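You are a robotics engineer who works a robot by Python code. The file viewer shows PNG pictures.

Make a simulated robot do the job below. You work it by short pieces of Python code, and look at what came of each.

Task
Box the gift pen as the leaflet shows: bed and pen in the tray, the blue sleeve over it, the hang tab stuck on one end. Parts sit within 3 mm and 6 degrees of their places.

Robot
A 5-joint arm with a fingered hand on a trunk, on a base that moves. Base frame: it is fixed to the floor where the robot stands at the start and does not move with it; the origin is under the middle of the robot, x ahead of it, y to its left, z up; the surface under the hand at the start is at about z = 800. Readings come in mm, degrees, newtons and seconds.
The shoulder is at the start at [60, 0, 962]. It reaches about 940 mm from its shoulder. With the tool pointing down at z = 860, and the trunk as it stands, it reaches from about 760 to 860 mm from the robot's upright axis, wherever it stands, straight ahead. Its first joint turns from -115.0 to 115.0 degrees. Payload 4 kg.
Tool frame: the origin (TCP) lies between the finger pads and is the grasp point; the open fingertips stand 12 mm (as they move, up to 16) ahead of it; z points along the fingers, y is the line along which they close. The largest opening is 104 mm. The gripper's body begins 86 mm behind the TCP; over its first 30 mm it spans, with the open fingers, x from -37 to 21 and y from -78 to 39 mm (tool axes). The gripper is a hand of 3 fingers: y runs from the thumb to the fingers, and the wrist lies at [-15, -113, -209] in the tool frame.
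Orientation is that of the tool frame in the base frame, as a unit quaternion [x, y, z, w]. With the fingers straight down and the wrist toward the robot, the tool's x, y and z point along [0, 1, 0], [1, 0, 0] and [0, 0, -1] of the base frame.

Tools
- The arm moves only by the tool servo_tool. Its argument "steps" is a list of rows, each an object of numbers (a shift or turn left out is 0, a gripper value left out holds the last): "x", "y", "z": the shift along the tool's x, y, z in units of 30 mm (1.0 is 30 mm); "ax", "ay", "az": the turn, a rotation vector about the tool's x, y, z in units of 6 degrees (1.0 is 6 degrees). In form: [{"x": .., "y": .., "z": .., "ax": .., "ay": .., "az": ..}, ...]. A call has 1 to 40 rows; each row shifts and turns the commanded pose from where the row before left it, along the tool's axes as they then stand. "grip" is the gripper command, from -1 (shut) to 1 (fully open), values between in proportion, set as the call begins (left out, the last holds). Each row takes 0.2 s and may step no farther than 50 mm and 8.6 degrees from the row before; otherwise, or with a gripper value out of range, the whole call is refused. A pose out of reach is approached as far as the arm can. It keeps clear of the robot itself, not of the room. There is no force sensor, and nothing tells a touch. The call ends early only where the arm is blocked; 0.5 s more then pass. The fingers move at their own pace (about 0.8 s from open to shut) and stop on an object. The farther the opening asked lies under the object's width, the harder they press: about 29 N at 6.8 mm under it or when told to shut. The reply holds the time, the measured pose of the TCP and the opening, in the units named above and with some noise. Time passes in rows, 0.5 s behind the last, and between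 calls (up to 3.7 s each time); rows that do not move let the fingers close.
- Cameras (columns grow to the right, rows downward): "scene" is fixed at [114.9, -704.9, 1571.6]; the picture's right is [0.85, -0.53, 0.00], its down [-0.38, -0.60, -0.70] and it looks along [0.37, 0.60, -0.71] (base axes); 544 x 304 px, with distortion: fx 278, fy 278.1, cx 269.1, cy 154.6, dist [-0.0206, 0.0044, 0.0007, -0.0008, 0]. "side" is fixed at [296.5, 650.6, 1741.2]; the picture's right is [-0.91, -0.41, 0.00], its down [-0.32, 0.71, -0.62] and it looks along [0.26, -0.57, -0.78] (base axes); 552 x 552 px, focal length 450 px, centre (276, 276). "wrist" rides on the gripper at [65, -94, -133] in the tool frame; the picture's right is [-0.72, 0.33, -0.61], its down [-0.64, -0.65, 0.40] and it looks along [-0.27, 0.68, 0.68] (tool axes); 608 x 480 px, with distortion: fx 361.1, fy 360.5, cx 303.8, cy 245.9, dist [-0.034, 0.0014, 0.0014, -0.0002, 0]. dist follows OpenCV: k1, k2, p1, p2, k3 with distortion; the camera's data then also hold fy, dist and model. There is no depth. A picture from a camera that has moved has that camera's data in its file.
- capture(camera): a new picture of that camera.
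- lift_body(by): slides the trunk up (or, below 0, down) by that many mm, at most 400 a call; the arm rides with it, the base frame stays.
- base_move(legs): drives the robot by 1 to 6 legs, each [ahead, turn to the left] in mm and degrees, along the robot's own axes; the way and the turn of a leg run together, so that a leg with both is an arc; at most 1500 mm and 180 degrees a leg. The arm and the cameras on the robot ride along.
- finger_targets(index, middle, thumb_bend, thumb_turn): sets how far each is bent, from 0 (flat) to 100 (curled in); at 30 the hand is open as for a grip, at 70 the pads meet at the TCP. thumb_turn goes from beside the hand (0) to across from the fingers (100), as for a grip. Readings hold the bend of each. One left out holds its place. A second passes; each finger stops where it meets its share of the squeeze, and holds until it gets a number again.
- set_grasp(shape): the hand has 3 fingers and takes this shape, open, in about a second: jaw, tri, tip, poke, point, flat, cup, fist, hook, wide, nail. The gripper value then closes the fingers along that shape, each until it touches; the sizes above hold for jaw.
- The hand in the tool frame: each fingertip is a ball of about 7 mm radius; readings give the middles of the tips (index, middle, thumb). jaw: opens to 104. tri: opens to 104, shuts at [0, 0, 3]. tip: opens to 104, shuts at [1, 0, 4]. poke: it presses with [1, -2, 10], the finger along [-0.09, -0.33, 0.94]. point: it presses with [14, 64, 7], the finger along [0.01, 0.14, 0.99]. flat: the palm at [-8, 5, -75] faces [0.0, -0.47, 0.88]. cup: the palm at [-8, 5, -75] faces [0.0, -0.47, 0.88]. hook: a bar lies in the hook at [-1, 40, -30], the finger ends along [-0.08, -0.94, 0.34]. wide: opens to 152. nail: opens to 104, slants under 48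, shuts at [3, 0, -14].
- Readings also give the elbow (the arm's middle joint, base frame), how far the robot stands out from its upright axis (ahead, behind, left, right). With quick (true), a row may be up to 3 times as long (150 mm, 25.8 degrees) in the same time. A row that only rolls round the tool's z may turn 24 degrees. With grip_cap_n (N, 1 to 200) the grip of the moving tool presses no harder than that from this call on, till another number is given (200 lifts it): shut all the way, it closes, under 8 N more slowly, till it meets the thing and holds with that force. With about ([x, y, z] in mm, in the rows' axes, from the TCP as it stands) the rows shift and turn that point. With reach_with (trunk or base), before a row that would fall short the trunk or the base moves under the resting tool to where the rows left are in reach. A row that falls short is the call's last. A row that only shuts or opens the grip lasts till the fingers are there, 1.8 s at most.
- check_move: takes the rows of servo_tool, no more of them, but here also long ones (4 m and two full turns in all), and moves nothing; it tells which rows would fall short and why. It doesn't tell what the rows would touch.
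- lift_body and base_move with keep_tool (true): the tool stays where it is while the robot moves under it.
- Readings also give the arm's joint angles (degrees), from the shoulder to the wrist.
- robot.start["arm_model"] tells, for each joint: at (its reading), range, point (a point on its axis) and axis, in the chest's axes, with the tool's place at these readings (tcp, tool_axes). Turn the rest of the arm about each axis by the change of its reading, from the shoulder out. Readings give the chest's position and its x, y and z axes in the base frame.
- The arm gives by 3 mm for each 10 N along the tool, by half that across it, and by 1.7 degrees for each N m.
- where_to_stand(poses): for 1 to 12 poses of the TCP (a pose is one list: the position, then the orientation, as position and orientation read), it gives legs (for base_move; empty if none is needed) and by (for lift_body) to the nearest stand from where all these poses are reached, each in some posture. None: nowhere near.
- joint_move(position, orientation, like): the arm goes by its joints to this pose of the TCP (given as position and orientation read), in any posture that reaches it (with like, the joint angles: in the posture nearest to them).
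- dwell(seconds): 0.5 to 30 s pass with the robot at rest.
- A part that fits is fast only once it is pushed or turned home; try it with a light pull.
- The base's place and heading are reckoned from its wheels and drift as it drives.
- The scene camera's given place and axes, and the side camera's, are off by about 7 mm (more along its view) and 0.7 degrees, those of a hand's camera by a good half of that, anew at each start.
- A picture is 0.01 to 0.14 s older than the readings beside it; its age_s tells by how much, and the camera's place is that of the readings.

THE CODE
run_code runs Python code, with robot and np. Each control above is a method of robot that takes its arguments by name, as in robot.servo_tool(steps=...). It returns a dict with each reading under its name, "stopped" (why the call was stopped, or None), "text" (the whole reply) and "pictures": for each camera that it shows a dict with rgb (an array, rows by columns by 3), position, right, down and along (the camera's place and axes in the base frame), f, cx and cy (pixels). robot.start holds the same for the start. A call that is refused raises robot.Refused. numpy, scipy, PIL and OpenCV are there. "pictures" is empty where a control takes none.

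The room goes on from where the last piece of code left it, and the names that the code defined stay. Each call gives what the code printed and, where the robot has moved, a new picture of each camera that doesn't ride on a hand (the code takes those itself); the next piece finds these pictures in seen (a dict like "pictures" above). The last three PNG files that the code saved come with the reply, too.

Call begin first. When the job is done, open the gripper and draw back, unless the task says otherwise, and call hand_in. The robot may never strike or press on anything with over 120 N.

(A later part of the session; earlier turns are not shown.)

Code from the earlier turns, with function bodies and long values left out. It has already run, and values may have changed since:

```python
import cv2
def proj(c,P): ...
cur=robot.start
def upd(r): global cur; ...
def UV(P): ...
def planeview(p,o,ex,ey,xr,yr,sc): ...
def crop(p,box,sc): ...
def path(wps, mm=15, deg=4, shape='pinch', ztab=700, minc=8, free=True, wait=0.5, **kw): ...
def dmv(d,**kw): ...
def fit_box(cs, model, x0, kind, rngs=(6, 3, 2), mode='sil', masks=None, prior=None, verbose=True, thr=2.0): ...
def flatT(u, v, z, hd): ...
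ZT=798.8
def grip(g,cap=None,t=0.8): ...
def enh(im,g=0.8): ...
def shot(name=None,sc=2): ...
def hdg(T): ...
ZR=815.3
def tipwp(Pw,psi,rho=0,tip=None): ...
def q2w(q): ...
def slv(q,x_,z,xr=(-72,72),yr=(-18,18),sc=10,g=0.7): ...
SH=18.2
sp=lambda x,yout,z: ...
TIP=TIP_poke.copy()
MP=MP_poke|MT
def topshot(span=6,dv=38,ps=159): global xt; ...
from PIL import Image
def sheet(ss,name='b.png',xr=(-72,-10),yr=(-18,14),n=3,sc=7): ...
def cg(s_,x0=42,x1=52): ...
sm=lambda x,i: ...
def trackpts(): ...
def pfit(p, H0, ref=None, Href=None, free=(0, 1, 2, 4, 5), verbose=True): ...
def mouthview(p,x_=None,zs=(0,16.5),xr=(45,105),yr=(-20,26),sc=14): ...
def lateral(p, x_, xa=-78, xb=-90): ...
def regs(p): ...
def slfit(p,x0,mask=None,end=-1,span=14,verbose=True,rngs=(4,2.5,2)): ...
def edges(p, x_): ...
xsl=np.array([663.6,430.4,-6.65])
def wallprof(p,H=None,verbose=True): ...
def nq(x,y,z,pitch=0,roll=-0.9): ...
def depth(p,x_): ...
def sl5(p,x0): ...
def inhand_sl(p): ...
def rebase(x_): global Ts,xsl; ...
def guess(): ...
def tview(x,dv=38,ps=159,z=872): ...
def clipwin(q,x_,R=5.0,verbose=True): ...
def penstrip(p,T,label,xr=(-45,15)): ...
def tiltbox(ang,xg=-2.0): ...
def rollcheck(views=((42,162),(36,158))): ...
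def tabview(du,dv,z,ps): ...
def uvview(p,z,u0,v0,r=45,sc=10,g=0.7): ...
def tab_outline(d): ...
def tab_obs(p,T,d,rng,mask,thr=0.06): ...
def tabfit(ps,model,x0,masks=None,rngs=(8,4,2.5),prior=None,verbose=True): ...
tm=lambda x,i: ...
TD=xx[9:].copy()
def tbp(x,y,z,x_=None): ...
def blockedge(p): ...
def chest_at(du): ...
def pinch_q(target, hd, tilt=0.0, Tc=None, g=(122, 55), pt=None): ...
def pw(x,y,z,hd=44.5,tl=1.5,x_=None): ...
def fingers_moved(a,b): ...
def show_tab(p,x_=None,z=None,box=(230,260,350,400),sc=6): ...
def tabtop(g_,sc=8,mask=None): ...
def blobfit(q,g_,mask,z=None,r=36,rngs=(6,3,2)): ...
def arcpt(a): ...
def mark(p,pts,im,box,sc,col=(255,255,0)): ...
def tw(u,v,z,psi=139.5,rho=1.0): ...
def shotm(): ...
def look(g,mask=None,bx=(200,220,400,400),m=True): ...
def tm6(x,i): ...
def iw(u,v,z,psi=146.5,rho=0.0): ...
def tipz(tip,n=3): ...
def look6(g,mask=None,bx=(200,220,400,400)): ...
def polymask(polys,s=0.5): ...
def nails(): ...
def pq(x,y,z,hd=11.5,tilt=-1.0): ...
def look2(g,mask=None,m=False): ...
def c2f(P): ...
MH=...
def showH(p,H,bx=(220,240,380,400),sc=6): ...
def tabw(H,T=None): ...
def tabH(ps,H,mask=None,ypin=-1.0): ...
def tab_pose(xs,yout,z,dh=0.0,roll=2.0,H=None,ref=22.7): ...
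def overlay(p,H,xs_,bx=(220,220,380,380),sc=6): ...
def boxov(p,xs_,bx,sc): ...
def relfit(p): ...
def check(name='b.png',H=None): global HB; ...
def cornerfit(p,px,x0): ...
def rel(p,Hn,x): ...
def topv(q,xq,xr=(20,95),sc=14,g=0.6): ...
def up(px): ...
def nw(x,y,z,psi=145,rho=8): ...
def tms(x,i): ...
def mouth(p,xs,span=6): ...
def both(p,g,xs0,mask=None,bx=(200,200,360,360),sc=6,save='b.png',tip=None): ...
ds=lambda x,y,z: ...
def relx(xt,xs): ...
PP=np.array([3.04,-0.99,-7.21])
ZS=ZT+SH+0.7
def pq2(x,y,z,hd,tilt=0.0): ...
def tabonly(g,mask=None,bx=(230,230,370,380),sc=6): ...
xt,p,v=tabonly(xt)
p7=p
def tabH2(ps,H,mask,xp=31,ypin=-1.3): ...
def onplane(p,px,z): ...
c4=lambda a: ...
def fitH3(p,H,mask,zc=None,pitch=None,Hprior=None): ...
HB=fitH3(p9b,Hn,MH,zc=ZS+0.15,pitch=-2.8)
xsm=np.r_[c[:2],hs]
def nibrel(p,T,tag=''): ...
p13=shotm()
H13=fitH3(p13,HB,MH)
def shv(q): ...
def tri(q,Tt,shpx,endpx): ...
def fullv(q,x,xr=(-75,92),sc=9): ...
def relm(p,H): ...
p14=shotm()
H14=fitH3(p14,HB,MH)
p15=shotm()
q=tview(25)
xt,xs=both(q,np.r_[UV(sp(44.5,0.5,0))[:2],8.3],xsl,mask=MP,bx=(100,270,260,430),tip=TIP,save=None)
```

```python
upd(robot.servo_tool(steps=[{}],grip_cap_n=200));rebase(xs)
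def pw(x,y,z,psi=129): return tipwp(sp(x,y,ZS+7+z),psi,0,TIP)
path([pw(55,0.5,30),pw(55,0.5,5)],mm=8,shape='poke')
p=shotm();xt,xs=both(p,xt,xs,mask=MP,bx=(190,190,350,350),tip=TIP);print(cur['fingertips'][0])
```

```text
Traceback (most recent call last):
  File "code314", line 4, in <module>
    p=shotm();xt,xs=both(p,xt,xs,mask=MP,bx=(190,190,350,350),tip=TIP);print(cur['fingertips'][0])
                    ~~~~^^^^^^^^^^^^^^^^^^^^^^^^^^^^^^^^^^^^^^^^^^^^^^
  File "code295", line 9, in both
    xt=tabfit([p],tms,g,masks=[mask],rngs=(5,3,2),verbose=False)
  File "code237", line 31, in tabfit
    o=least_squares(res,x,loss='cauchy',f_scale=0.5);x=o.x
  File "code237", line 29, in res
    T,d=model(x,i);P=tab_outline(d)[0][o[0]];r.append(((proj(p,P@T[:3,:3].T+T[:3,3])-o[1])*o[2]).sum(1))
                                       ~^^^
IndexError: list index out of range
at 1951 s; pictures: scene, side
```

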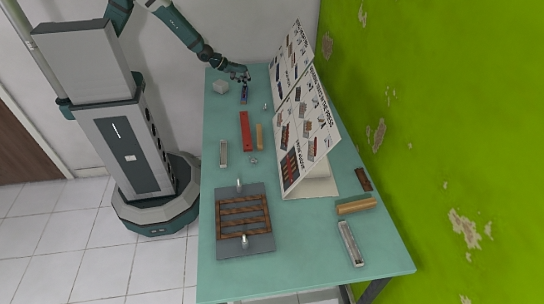

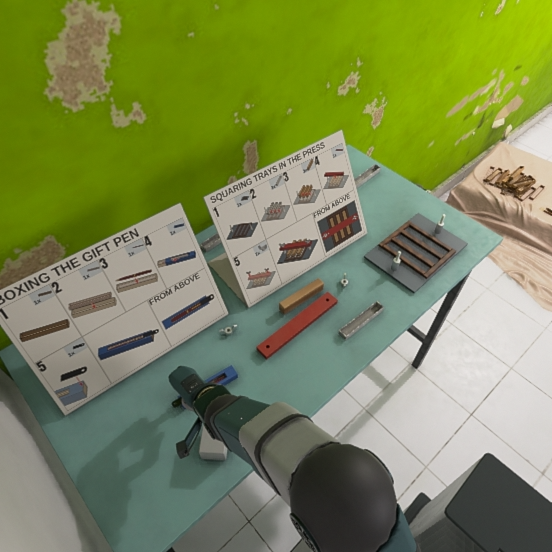

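```python
bx=(200,230,360,390);im=boxov(p,xs,bx,6);P=tab_outline(TD)[0];T=tms(xt,0)[0]
for u in (proj(p,P@T[:3,:3].T+T[:3,3])+.5-bx[:2])*6-.5: cv2.circle(im,(int(round(u[0])),int(round(u[1]))),2,(0,255,255),-1)
mark(p,[(p['T']@np.r_[TIP,1])[:3]],im,bx,6);Image.fromarray(im).save('b.png');print(cur['fingertips'],UV((p['T']@np.r_[TIP,1])[:3]),UV(sp(55,0.5,0)))
```

```text
[[2.0, -0.1, 3.3], [-8.8, -4.4, -46.9], [6.5, -3.3, -40.9]] [598.35 440.29 828.49] [598.55 440.36   0.  ]
at 1951 s; pictures: b.png
```

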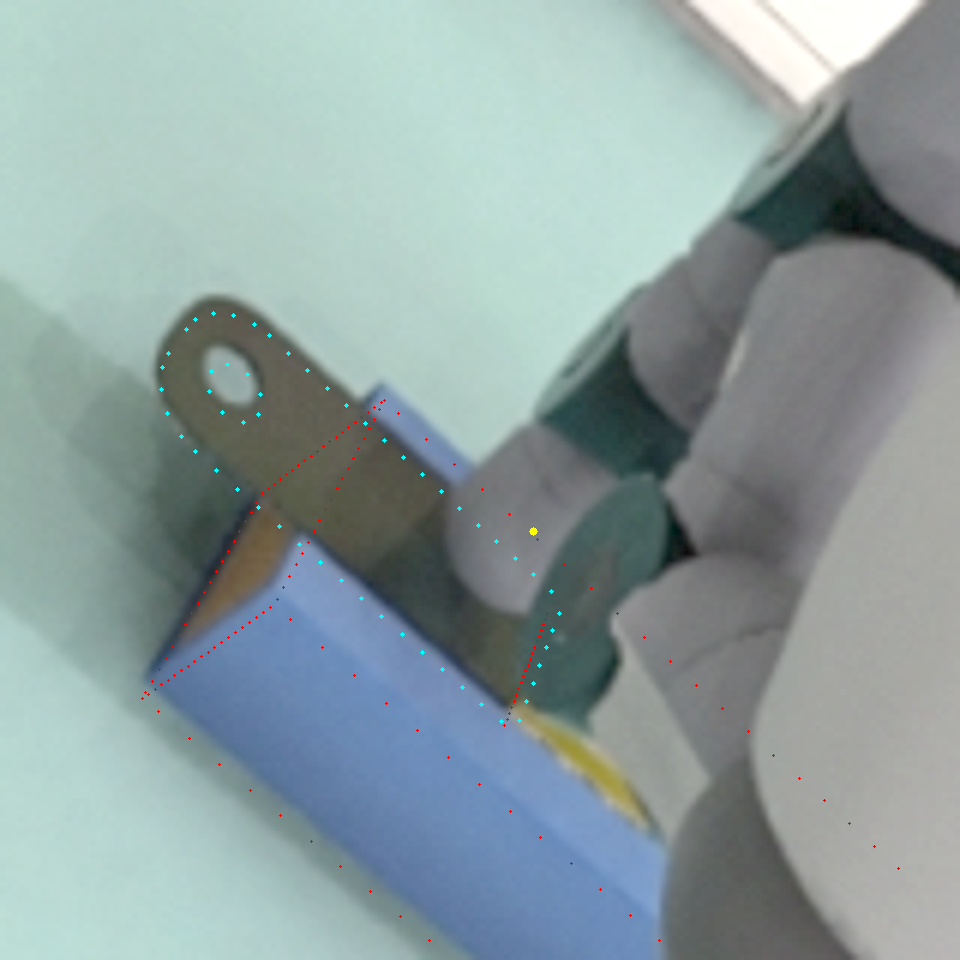

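```python
ims=[]
for z in (1.2,-1.0,-3.2):
    path([pw(55.3,1.2,z)],mm=0.6,shape='poke',free=False);t_=tipz(TIP,1);print(z,(t_-[0,0,ZS+7]).round(2),cur['fingertips'][0])
    ims.append(enh(crop(shot(),(215,265,315,365),5),0.6))
upd(robot.dwell(seconds=3));print(tipz(TIP,1)-[0,0,ZS+7],cur['fingertips'][0])
Image.fromarray(np.hstack(ims)).save('b.png')
```

```text
1.2 [598.71 442.44   1.58] [2.0, -0.1, 3.3]
-1.0 [598.84 440.93   0.54] [1.6, 1.0, 2.6]
-3.2 [598.1  442.1    0.75] [1.5, 0.2, 3.5]
[598.08 441.73   0.63] [1.5, 0.2, 3.5]
at 1962 s; pictures: scene, side, b.png
```

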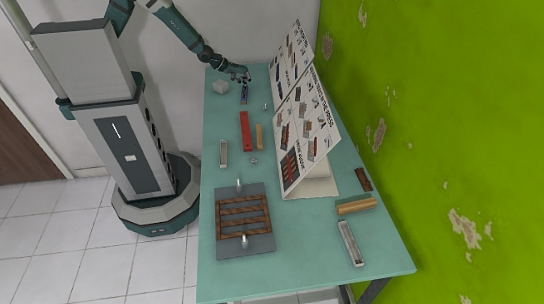

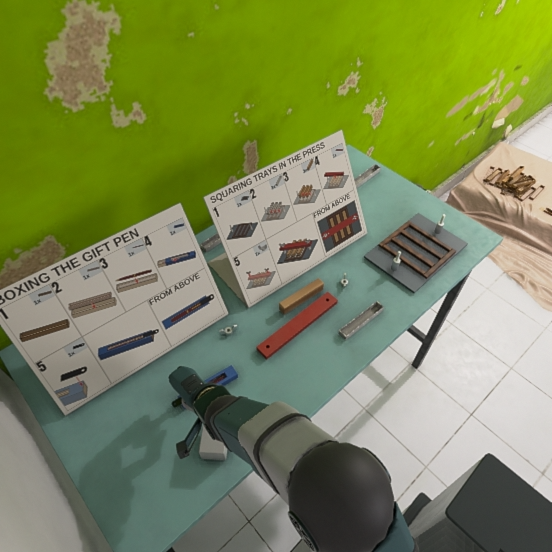

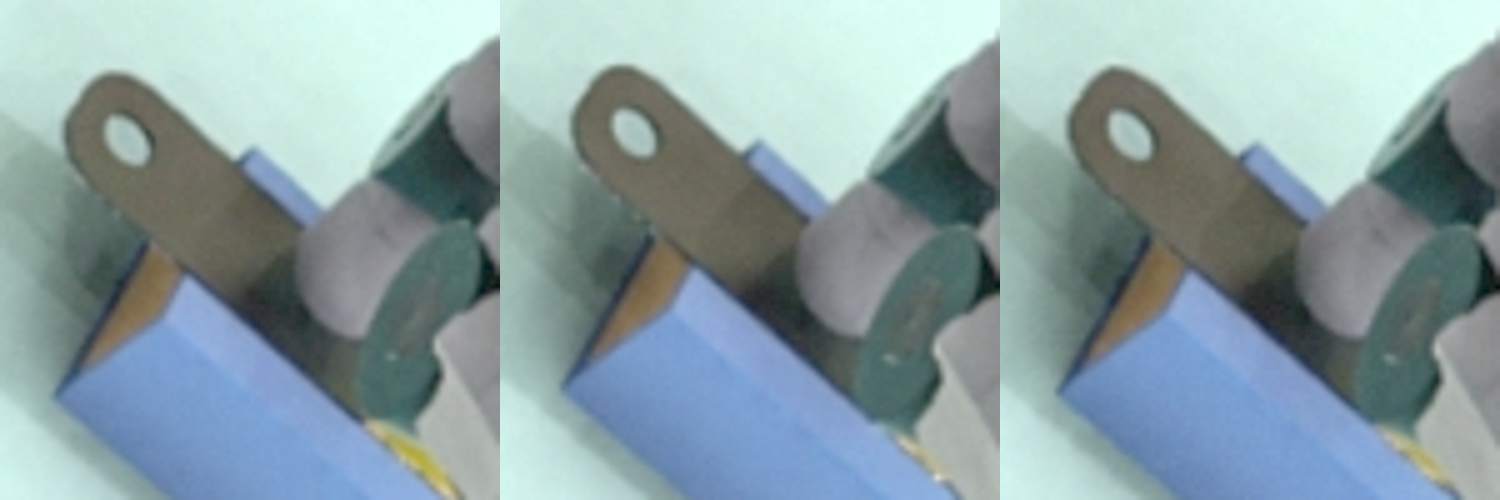

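```python
path([pw(55.3,1.2,0),pw(55.3,1.2,5)],mm=1.0,shape='poke',wait=0)
for x in (61.5,49.5):
    path([pw(x,1.0,5)],mm=2.5,shape='poke')
    path([pw(x,1.0,1.2),pw(x,1.0,-2.8)],mm=0.7,shape='poke',free=False);upd(robot.dwell(seconds=2));print(x,(tipz(TIP,1)-[0,0,ZS+7]).round(2))
    path([pw(x,1.0,0),pw(x,1.0,5)],mm=1.0,shape='poke',wait=0)
path([pw(49.5,1.0,30)],mm=8,shape='poke')
q=tview(25);xt,xs=both(q,xt,xs,mask=MP,bx=(100,270,260,430),tip=TIP,save=None)
Image.fromarray(topv(q,xs)).save('b.png')
```

```text
61.5 [605.65 441.98   1.11]
49.5 [592.4  439.36   0.98]
sleeve [545.87 432.58   9.18] tab [589.34 440.27   9.23] mouth far-near -0.04
tab sq x 44.14 yout(0) 0.65 yout(20) 0.67 dh 0.04 | tip x 25.9 yout 36.3 z 52.41
at 1987 s; pictures: scene, side, b.png
```

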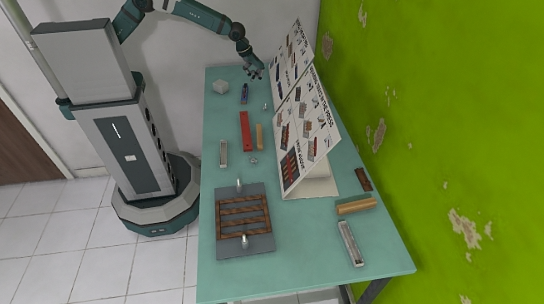

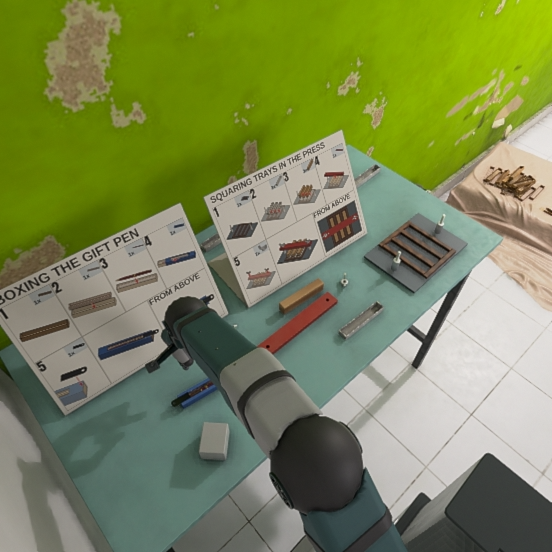

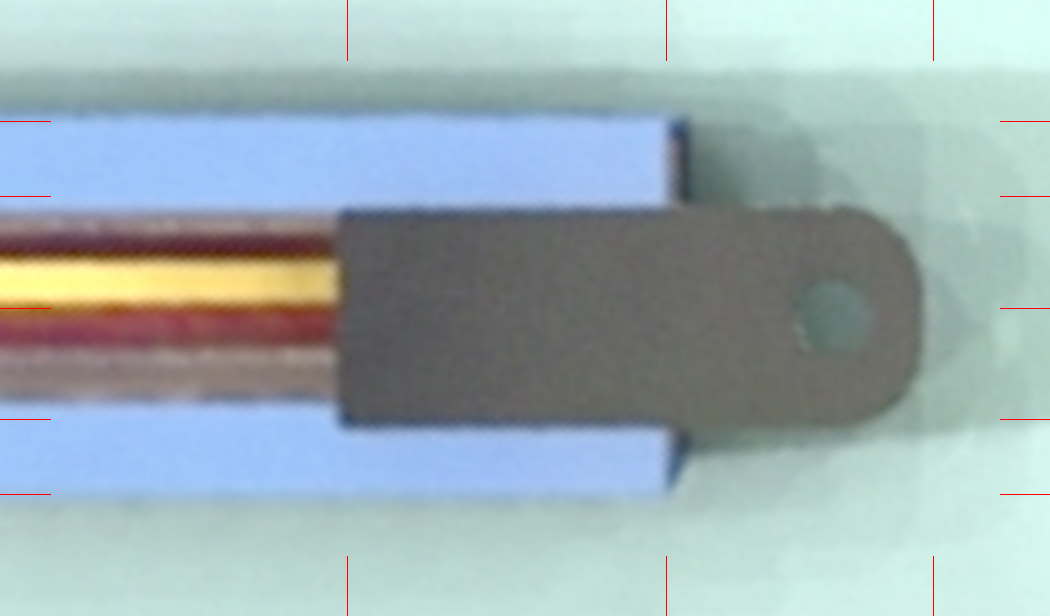

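```python
rebase(xs)
def bw(x,y,z,psi=131): return tipwp(sp(x,y,ZS+z),psi,0,TIP)
path([bw(77.5,22,25),bw(77.5,22,0.6)],mm=6,shape='poke')
MP2=polymask([[(575,575),(600,540),(640,480),(730,400),(800,365),(850,335),(1216,380),(1216,960),(1100,960),(930,730),(720,875),(610,820),(600,720),(560,690),(560,640),(540,620),(545,590)]])
ims=[];ps=[]
for y in (22,17.5,15.5,13.5):
    path([bw(77.5,y,0.6)],mm=0.8,shape='poke',free=False);p=shotm();ps.append(p);print(y,UV((p['T']@np.r_[TIP,1])[:3]).round(1),cur['fingertips'][0])
    ims.append(fullv(p,xs,xr=(20,95),sc=9))
Image.fromarray(np.vstack([np.hstack(ims[:2]),np.hstack(ims[2:])])).save('b.png')
```

```text
22 [618.9 465.6 819.5] [1.6, -1.2, 2.1]
17.5 [619.7 462.6 818.5] [1.6, -1.2, 2.1]
15.5 [620.3 461.1 818.1] [1.6, -1.2, 2.1]
13.5 [620.3 458.9 817.4] [1.6, -1.2, 2.1]
at 1997 s; pictures: scene, side, b.png
```

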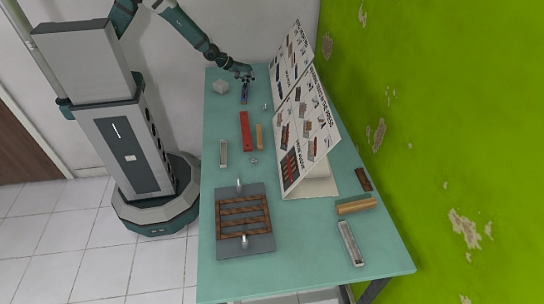

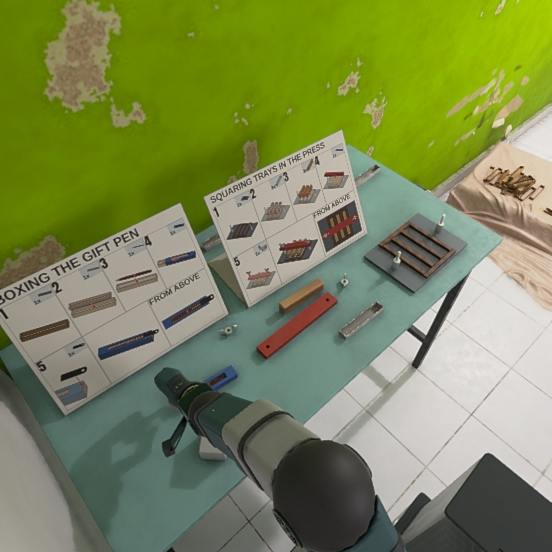

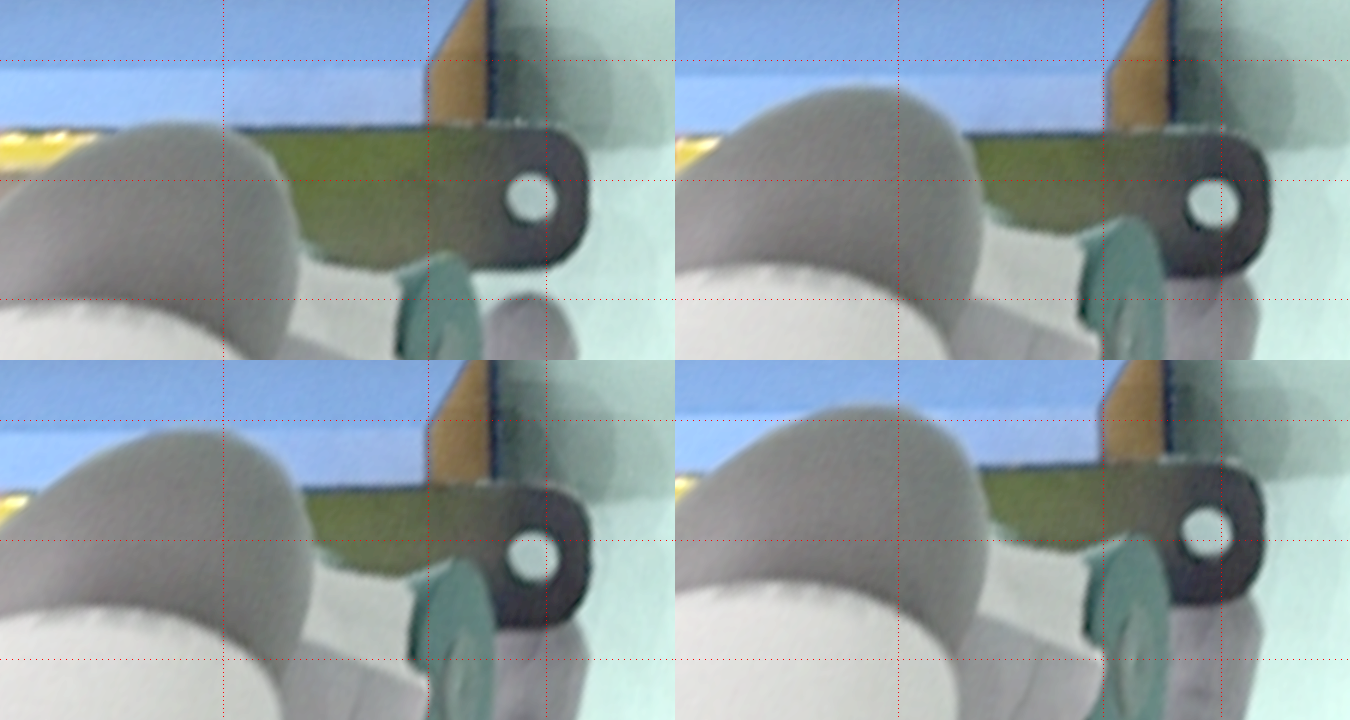

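```python
path([bw(77.5,20,0.6),bw(77.5,21,30)],mm=4,shape='poke')
q=tview(25);xt,xs=both(q,xt-[0,2,1],xs-[0,1,1],mask=MP,bx=(100,270,260,430),tip=TIP,save=None);rebase(xs)
Image.fromarray(fullv(q,xs)).save('b.png')
```

```text
sleeve [545.15 432.04   8.34] tab [588.79 439.15   8.24] mouth far-near 0.06
tab sq x 44.21 yout(0) 0.70 yout(20) 0.67 dh -0.10 | tip x 27.6 yout 38.0 z 52.38
at 2003 s; pictures: scene, side, b.png
```

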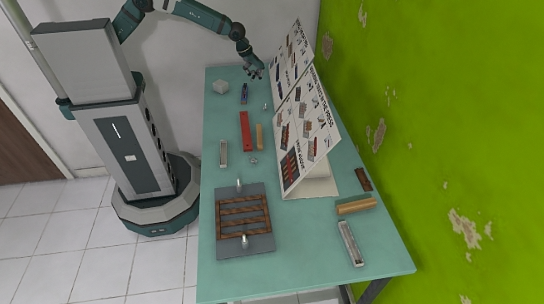

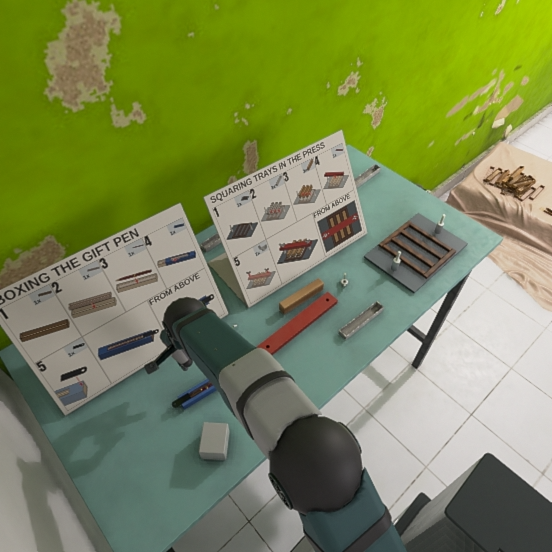

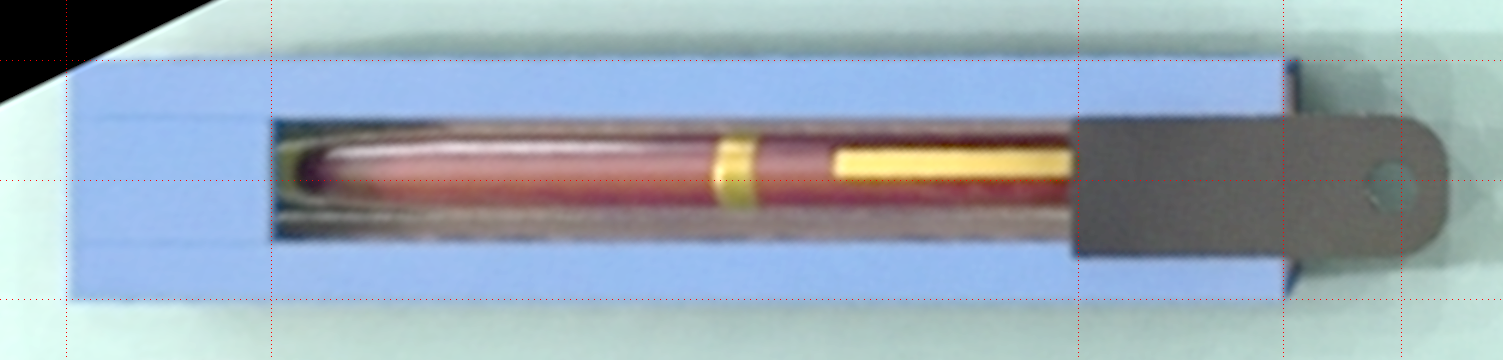

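```python
def rollcheck(views=((42,162),(36,158))):
    ims=[];xs_=[];o=[]
    for dv,ps_ in views:
        q=tview(-25,dv,ps_,862);x_=slfit(q,xsl,mask=MP,end=-1,span=5,rngs=(6,4,2.5,2));o.append(clipwin(q,x_));xs_.append(x_);ims.append(slv(q,x_,ZR-7.1,xr=(-50,50),yr=(-10,10),sc=14))
    rebase(np.mean(xs_,0));Image.fromarray(np.vstack(ims)).save('b.png');return o
rollcheck()
```

```text
sleeve [544.3  431.46   8.03]
band x 3.6 | pen y -0.33/-0.20 (band -0.81) w 7.8 | clip y -1.35 w 3.2 | view -0.4 -> roll -11.5 (by band -5.9)
sleeve [544.   431.01   8.09]
band x 3.7 | pen y -0.38/-0.17 (band -0.45) w 8.1 | clip y -0.90 w 3.4 | view 4.1 -> roll -10.2 (by band -9.3)
at 2006 s; pictures: scene, side, b.png
```

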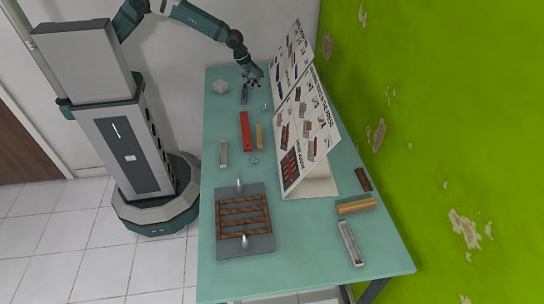

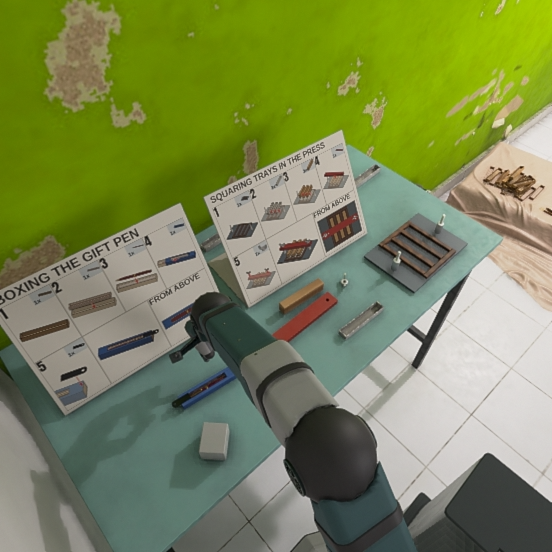

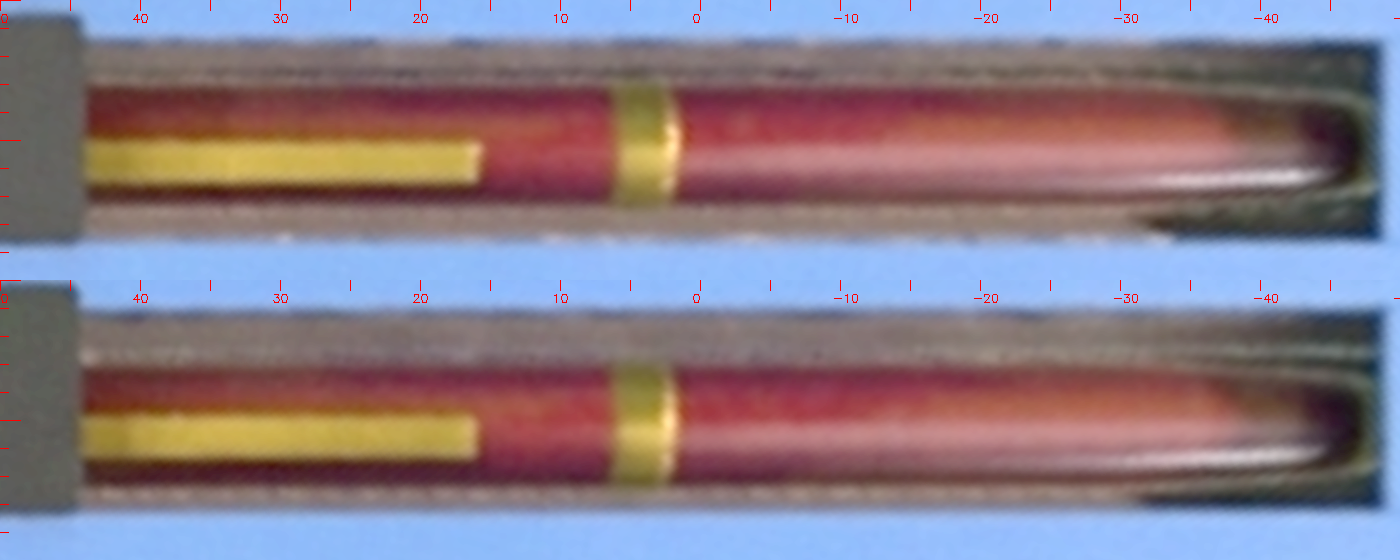

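```python
def sw(x,y,z,psi=127): return tipwp(sp(x,y,ZT+z),psi,0,TIP)
def shove(d=10,mm=10,x=3):
    path([sw(x,-27,60),sw(x,-26,10.5)],mm=8,shape='poke')
    path([sw(x,-19.5,10.5)],mm=1.5,shape='poke',free=False)
    path([sw(x,-19.5+d,10.5)],mm=mm+0.1,shape='poke',free=False,wait=1.0);p=shotm()
    path([sw(x,-24+d,10.5),sw(x,-25+d,55)],mm=5,shape='poke')
    rebase(np.r_[UV(sp(0,d+0.5,0))[:2],xsl[2]]);return p
p=shove(10,10)
rollcheck()
```

```text
big error [3.02 0.93 2.86]
sleeve [543.52 441.24   8.19]
band x 3.1 | pen y -0.07/1.85 (band -0.62) w 7.7 | clip y -0.56 w 3.3 | view -0.3 -> roll -5.2 (by band 1.0)
sleeve [544.71 441.63   8.19]
band x 3.1 | pen y -0.08/0.15 (band -0.09) w 7.8 | clip y -0.19 w 3.3 | view 4.3 -> roll -5.6 (by band -5.4)
at 2020 s; pictures: scene, side, b.png
```

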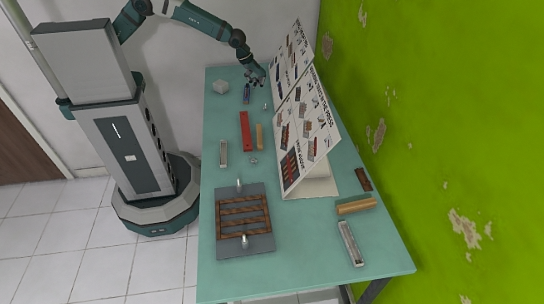

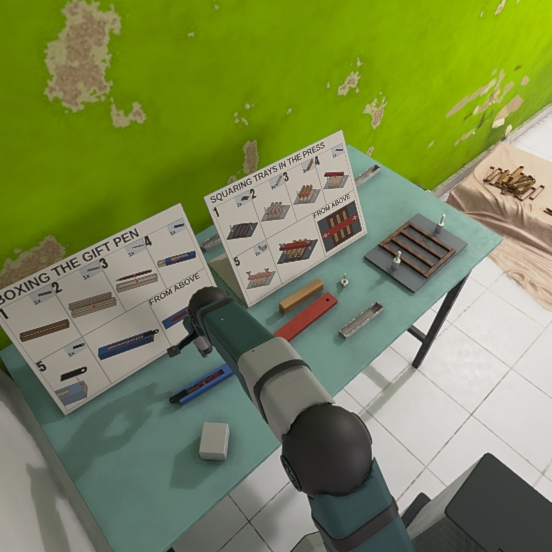

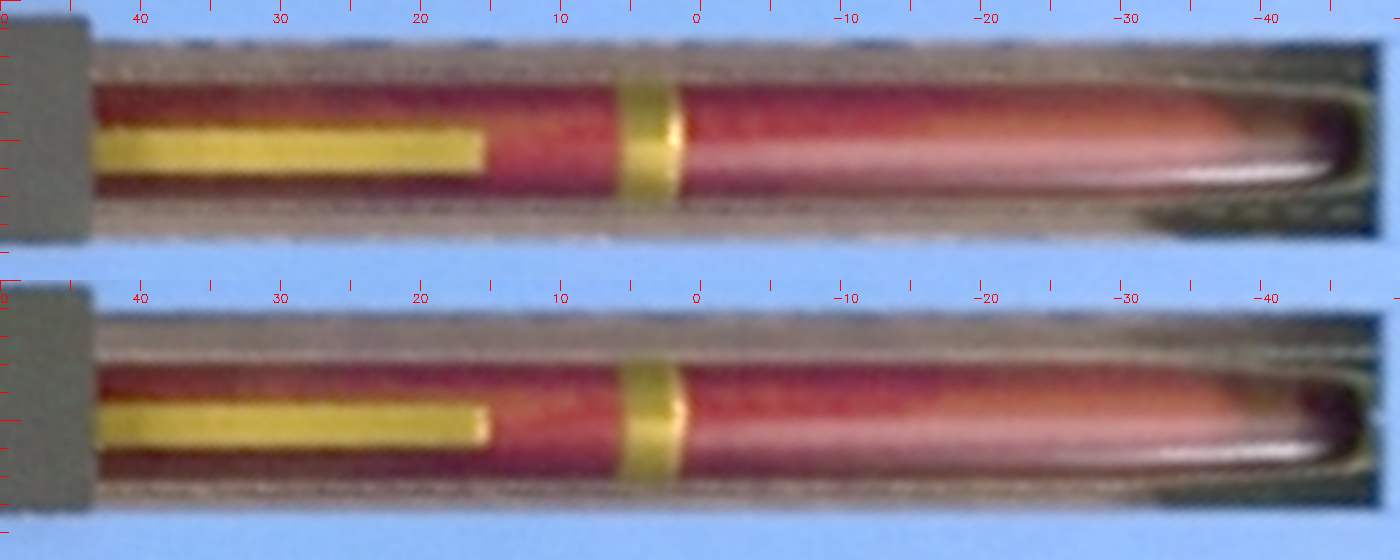

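```python
for k in range(3):
    upd(robot.dwell(seconds=8));q=shot();x_=slfit(q,xsl,mask=MP,end=-1,span=5,rngs=(6,4,2.5,2),verbose=False);clipwin(q,x_)
```

```text
band x 3.1 | pen y -0.05/1.85 (band -0.00) w 7.8 | clip y -0.19 w 3.3 | view 4.3 -> roll -5.9 (by band -6.5)
band x 3.1 | pen y -0.05/1.88 (band -0.02) w 7.8 | clip y -0.19 w 3.3 | view 4.3 -> roll -5.9 (by band -6.2)
band x 3.1 | pen y -0.05/0.12 (band -0.14) w 7.8 | clip y -0.19 w 3.2 | view 4.3 -> roll -6.0 (by band -5.0)
at 2044 s; pictures: scene, side
```

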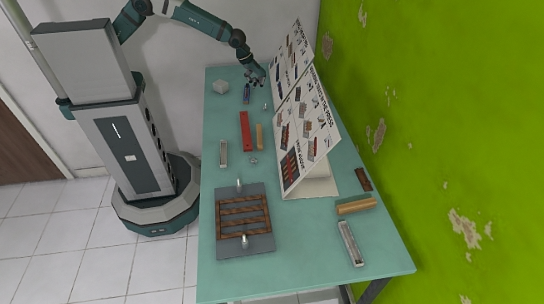

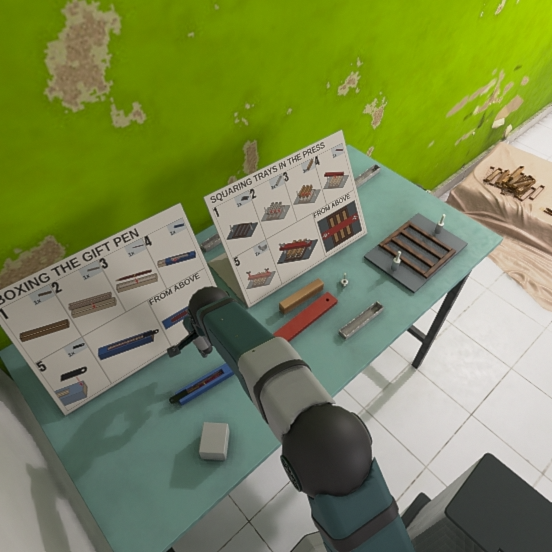

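```python
p=shove(13,13)
rollcheck()
```

```text
sleeve [543.88 457.08   5.1 ]
band x 3.4 | pen y -0.42/-0.30 (band -0.65) w 7.8 | clip y -1.25 w 3.4 | view -0.3 -> roll -9.2 (by band -6.6)
sleeve [543.69 456.48   5.14]
band x 3.5 | pen y -0.43/-0.30 (band -0.43) w 8.0 | clip y -0.86 w 3.3 | view 4.2 -> roll -9.1 (by band -9.0)
at 2058 s; pictures: scene, side, b.png
```

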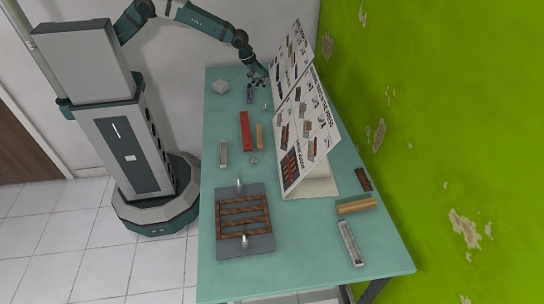

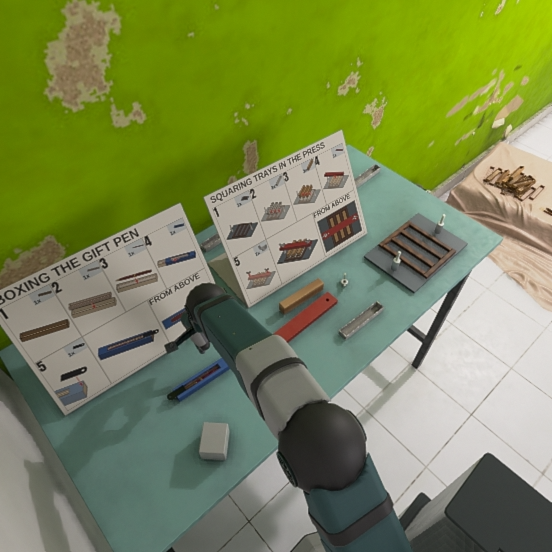

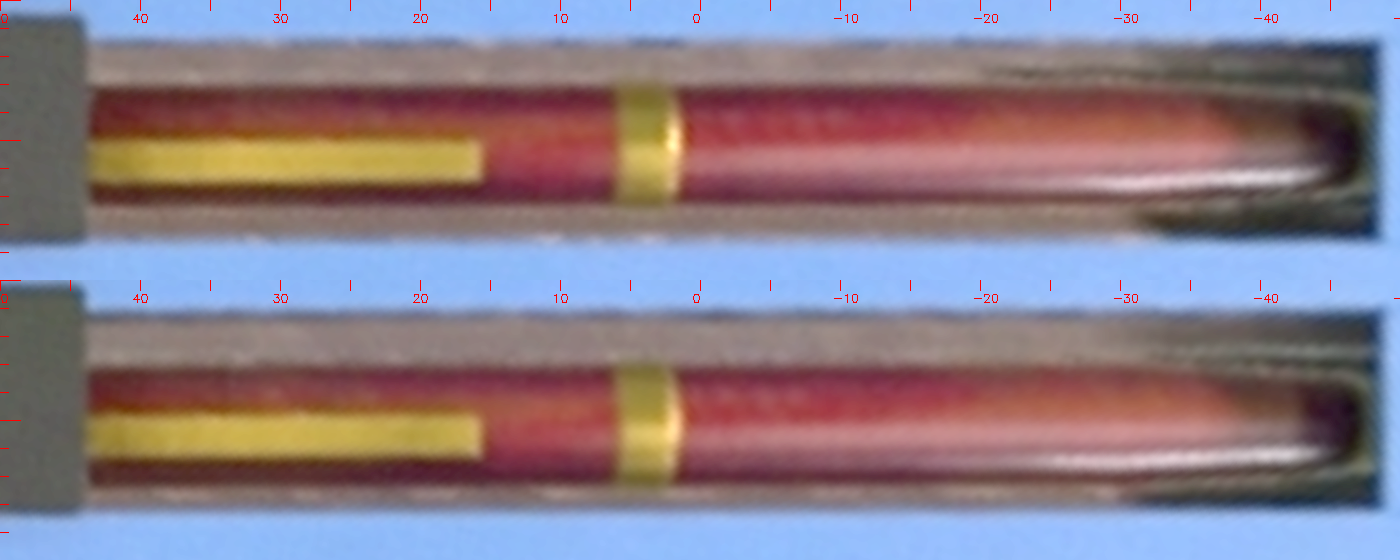

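```python
print(ZR-ZT,SH)
def cw(x,y,z,psi=129): return tipwp(sp(x,y,ZT+SH+7+z),psi,0,TIP)
path([cw(26,-1,25),cw(26,-1,2.5)],mm=8,shape='poke')
def locate(p,bx=(215,260,375,400)):
    x=fit_box([p],sm,xsl,'bg',rngs=(6,3,2),masks=[MP2|polymask([[(560,560),(700,560),(700,760),(560,760)]])],prior=lambda x:np.r_[3*(x[:2]-xsl[:2])@[np.cos(np.radians(xsl[2])),np.sin(np.radians(xsl[2]))],3*(x[2]-xsl[2])],verbose=False)
    n=np.linalg.inv(flatT(x[0],x[1],ZT+SH+7,x[2]))@p['T']@np.r_[TIP,1];print('sleeve',x.round(2),'ball x %.1f yout %.2f bottom z %.2f'%(n[0],-n[1],n[2]),cur['fingertips'][0]);return x,-n[1]
p=shotm();x_,yb_=locate(p);bx=(160,190,360,390);im=boxov(p,x_,bx,5);mark(p,[(p['T']@np.r_[TIP,1])[:3]],im,bx,5);Image.fromarray(im).save('b.png')
```

```text
16.5 18.2
sleeve [542.51 457.64   5.1 ] ball x 28.2 yout -1.28 bottom z 3.23 [1.6, -1.2, 2.1]
at 2061 s; pictures: scene, side, b.png
```

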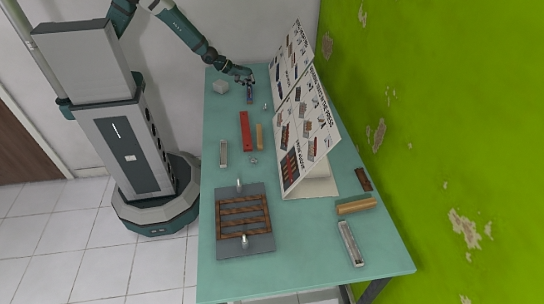

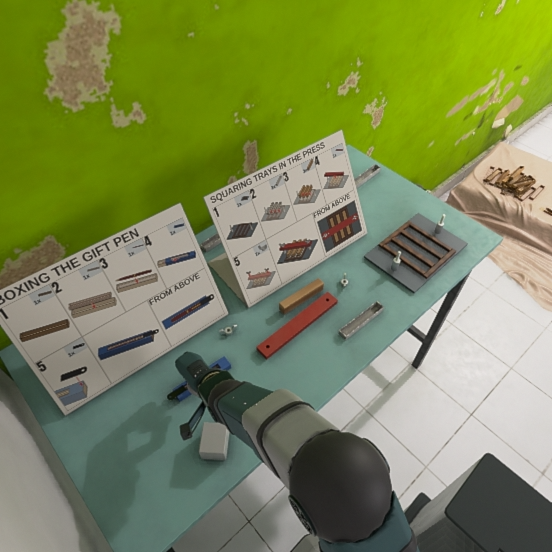

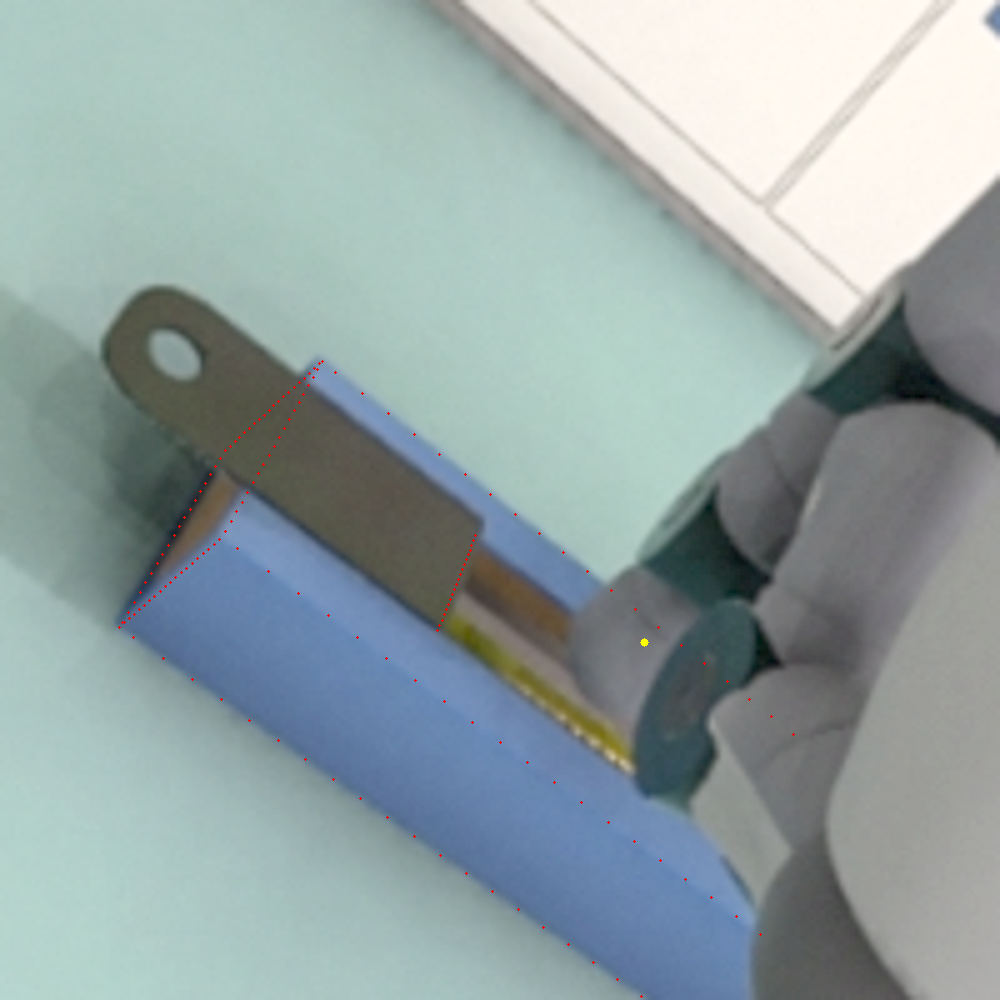

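```python
for z in (-1.5,-3.0,-4.2):
    path([cw(26,-1.1,z)],mm=0.8,shape='poke',free=False);p=shotm();x_,yb_=locate(p)
path([cw(26,1.0,-4.2)],mm=0.4,shape='poke',free=False);p=shotm();x_,yb_=locate(p)
path([cw(26,1.0,0)],mm=0.6,shape='poke',wait=0);path([cw(26,1.0,25)],mm=5,shape='poke')
rollcheck()
```

```text
sleeve [542.07 457.59   5.12] ball x 27.1 yout -1.27 bottom z 0.06 [1.6, -1.2, 2.1]
sleeve [541.54 457.47   5.06] ball x 28.4 yout -1.64 bottom z -1.48 [1.6, -1.2, 2.1]
sleeve [542.07 458.12   5.01] ball x 29.0 yout -2.15 bottom z -2.34 [1.4, -0.2, 2.3]
sleeve [542.02 458.13   5.2 ] ball x 27.5 yout -1.18 bottom z -3.49 [1.9, -0.6, 3.2]
sleeve [542.87 459.57   5.39]
band x 3.5 | pen y -0.20/-0.22 (band -0.43) w 7.5 | clip y -1.45 w 3.2 | view -0.2 -> roll -14.3 (by band -11.6)
sleeve [542.3  460.06   5.52]
band x 3.5 | pen y -0.30/-0.30 (band -0.24) w 7.8 | clip y -1.00 w 3.3 | view 4.6 -> roll -12.6 (by band -13.3)
at 2076 s; pictures: scene, side, b.png
```

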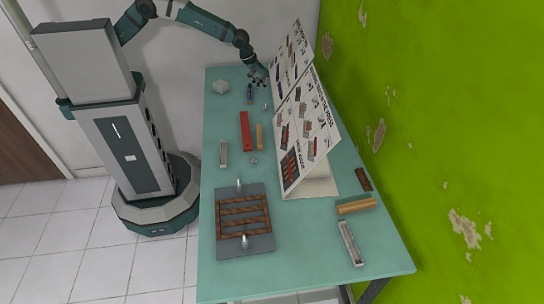

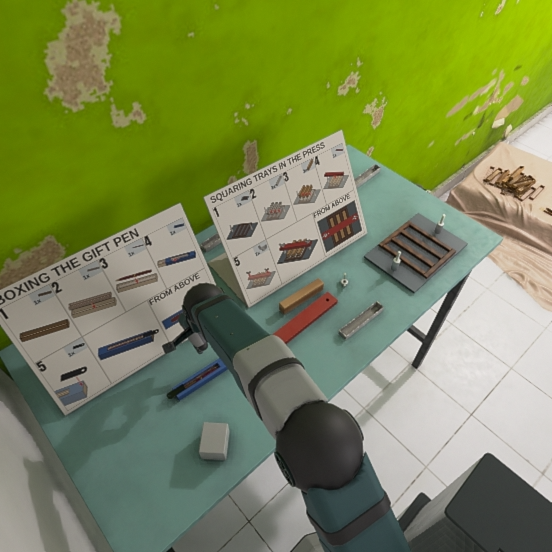

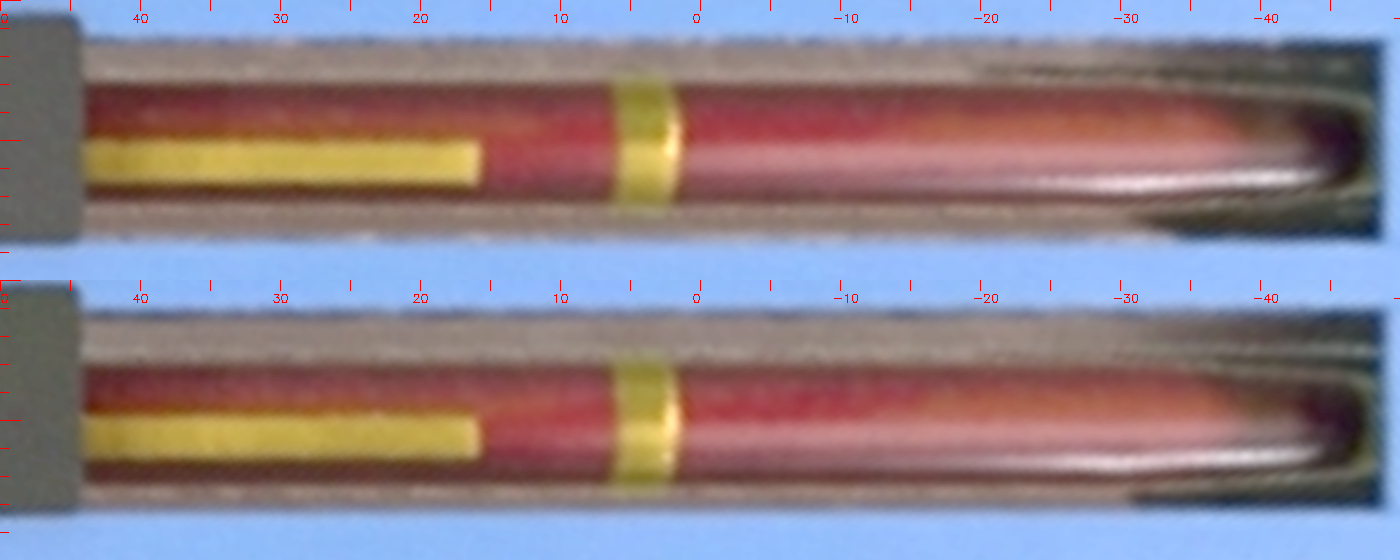

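```python
def shove2(d=12,x=3,sg=1,y0=19.5):
    path([sw(x,sg*27,60),sw(x,sg*26,10.5)],mm=8,shape='poke')
    path([sw(x,sg*y0,10.5)],mm=1.5,shape='poke',free=False)
    path([sw(x,sg*(y0-d),10.5)],mm=d+0.1,shape='poke',free=False,wait=1.0)
    path([sw(x,sg*(y0+5-d),10.5),sw(x,sg*(y0+6-d),55)],mm=5,shape='poke')
    rebase(np.r_[UV(sp(0,-sg*(d+20.3-y0),0))[:2],xsl[2]])
shove2(12)
rollcheck()
```

```text
sleeve [542.99 446.94   5.32]
band x 3.6 | pen y 1.30/1.23 (band 0.24) w 8.0 | clip y 0.52 w 3.3 | view -0.6 -> roll -8.3 (by band 3.9)
sleeve [542.46 447.24   5.02]
band x 3.8 | pen y 1.38/1.32 (band 0.69) w 7.9 | clip y 1.02 w 3.3 | view 4.0 -> roll -8.0 (by band -0.2)
at 2090 s; pictures: scene, side, b.png
```

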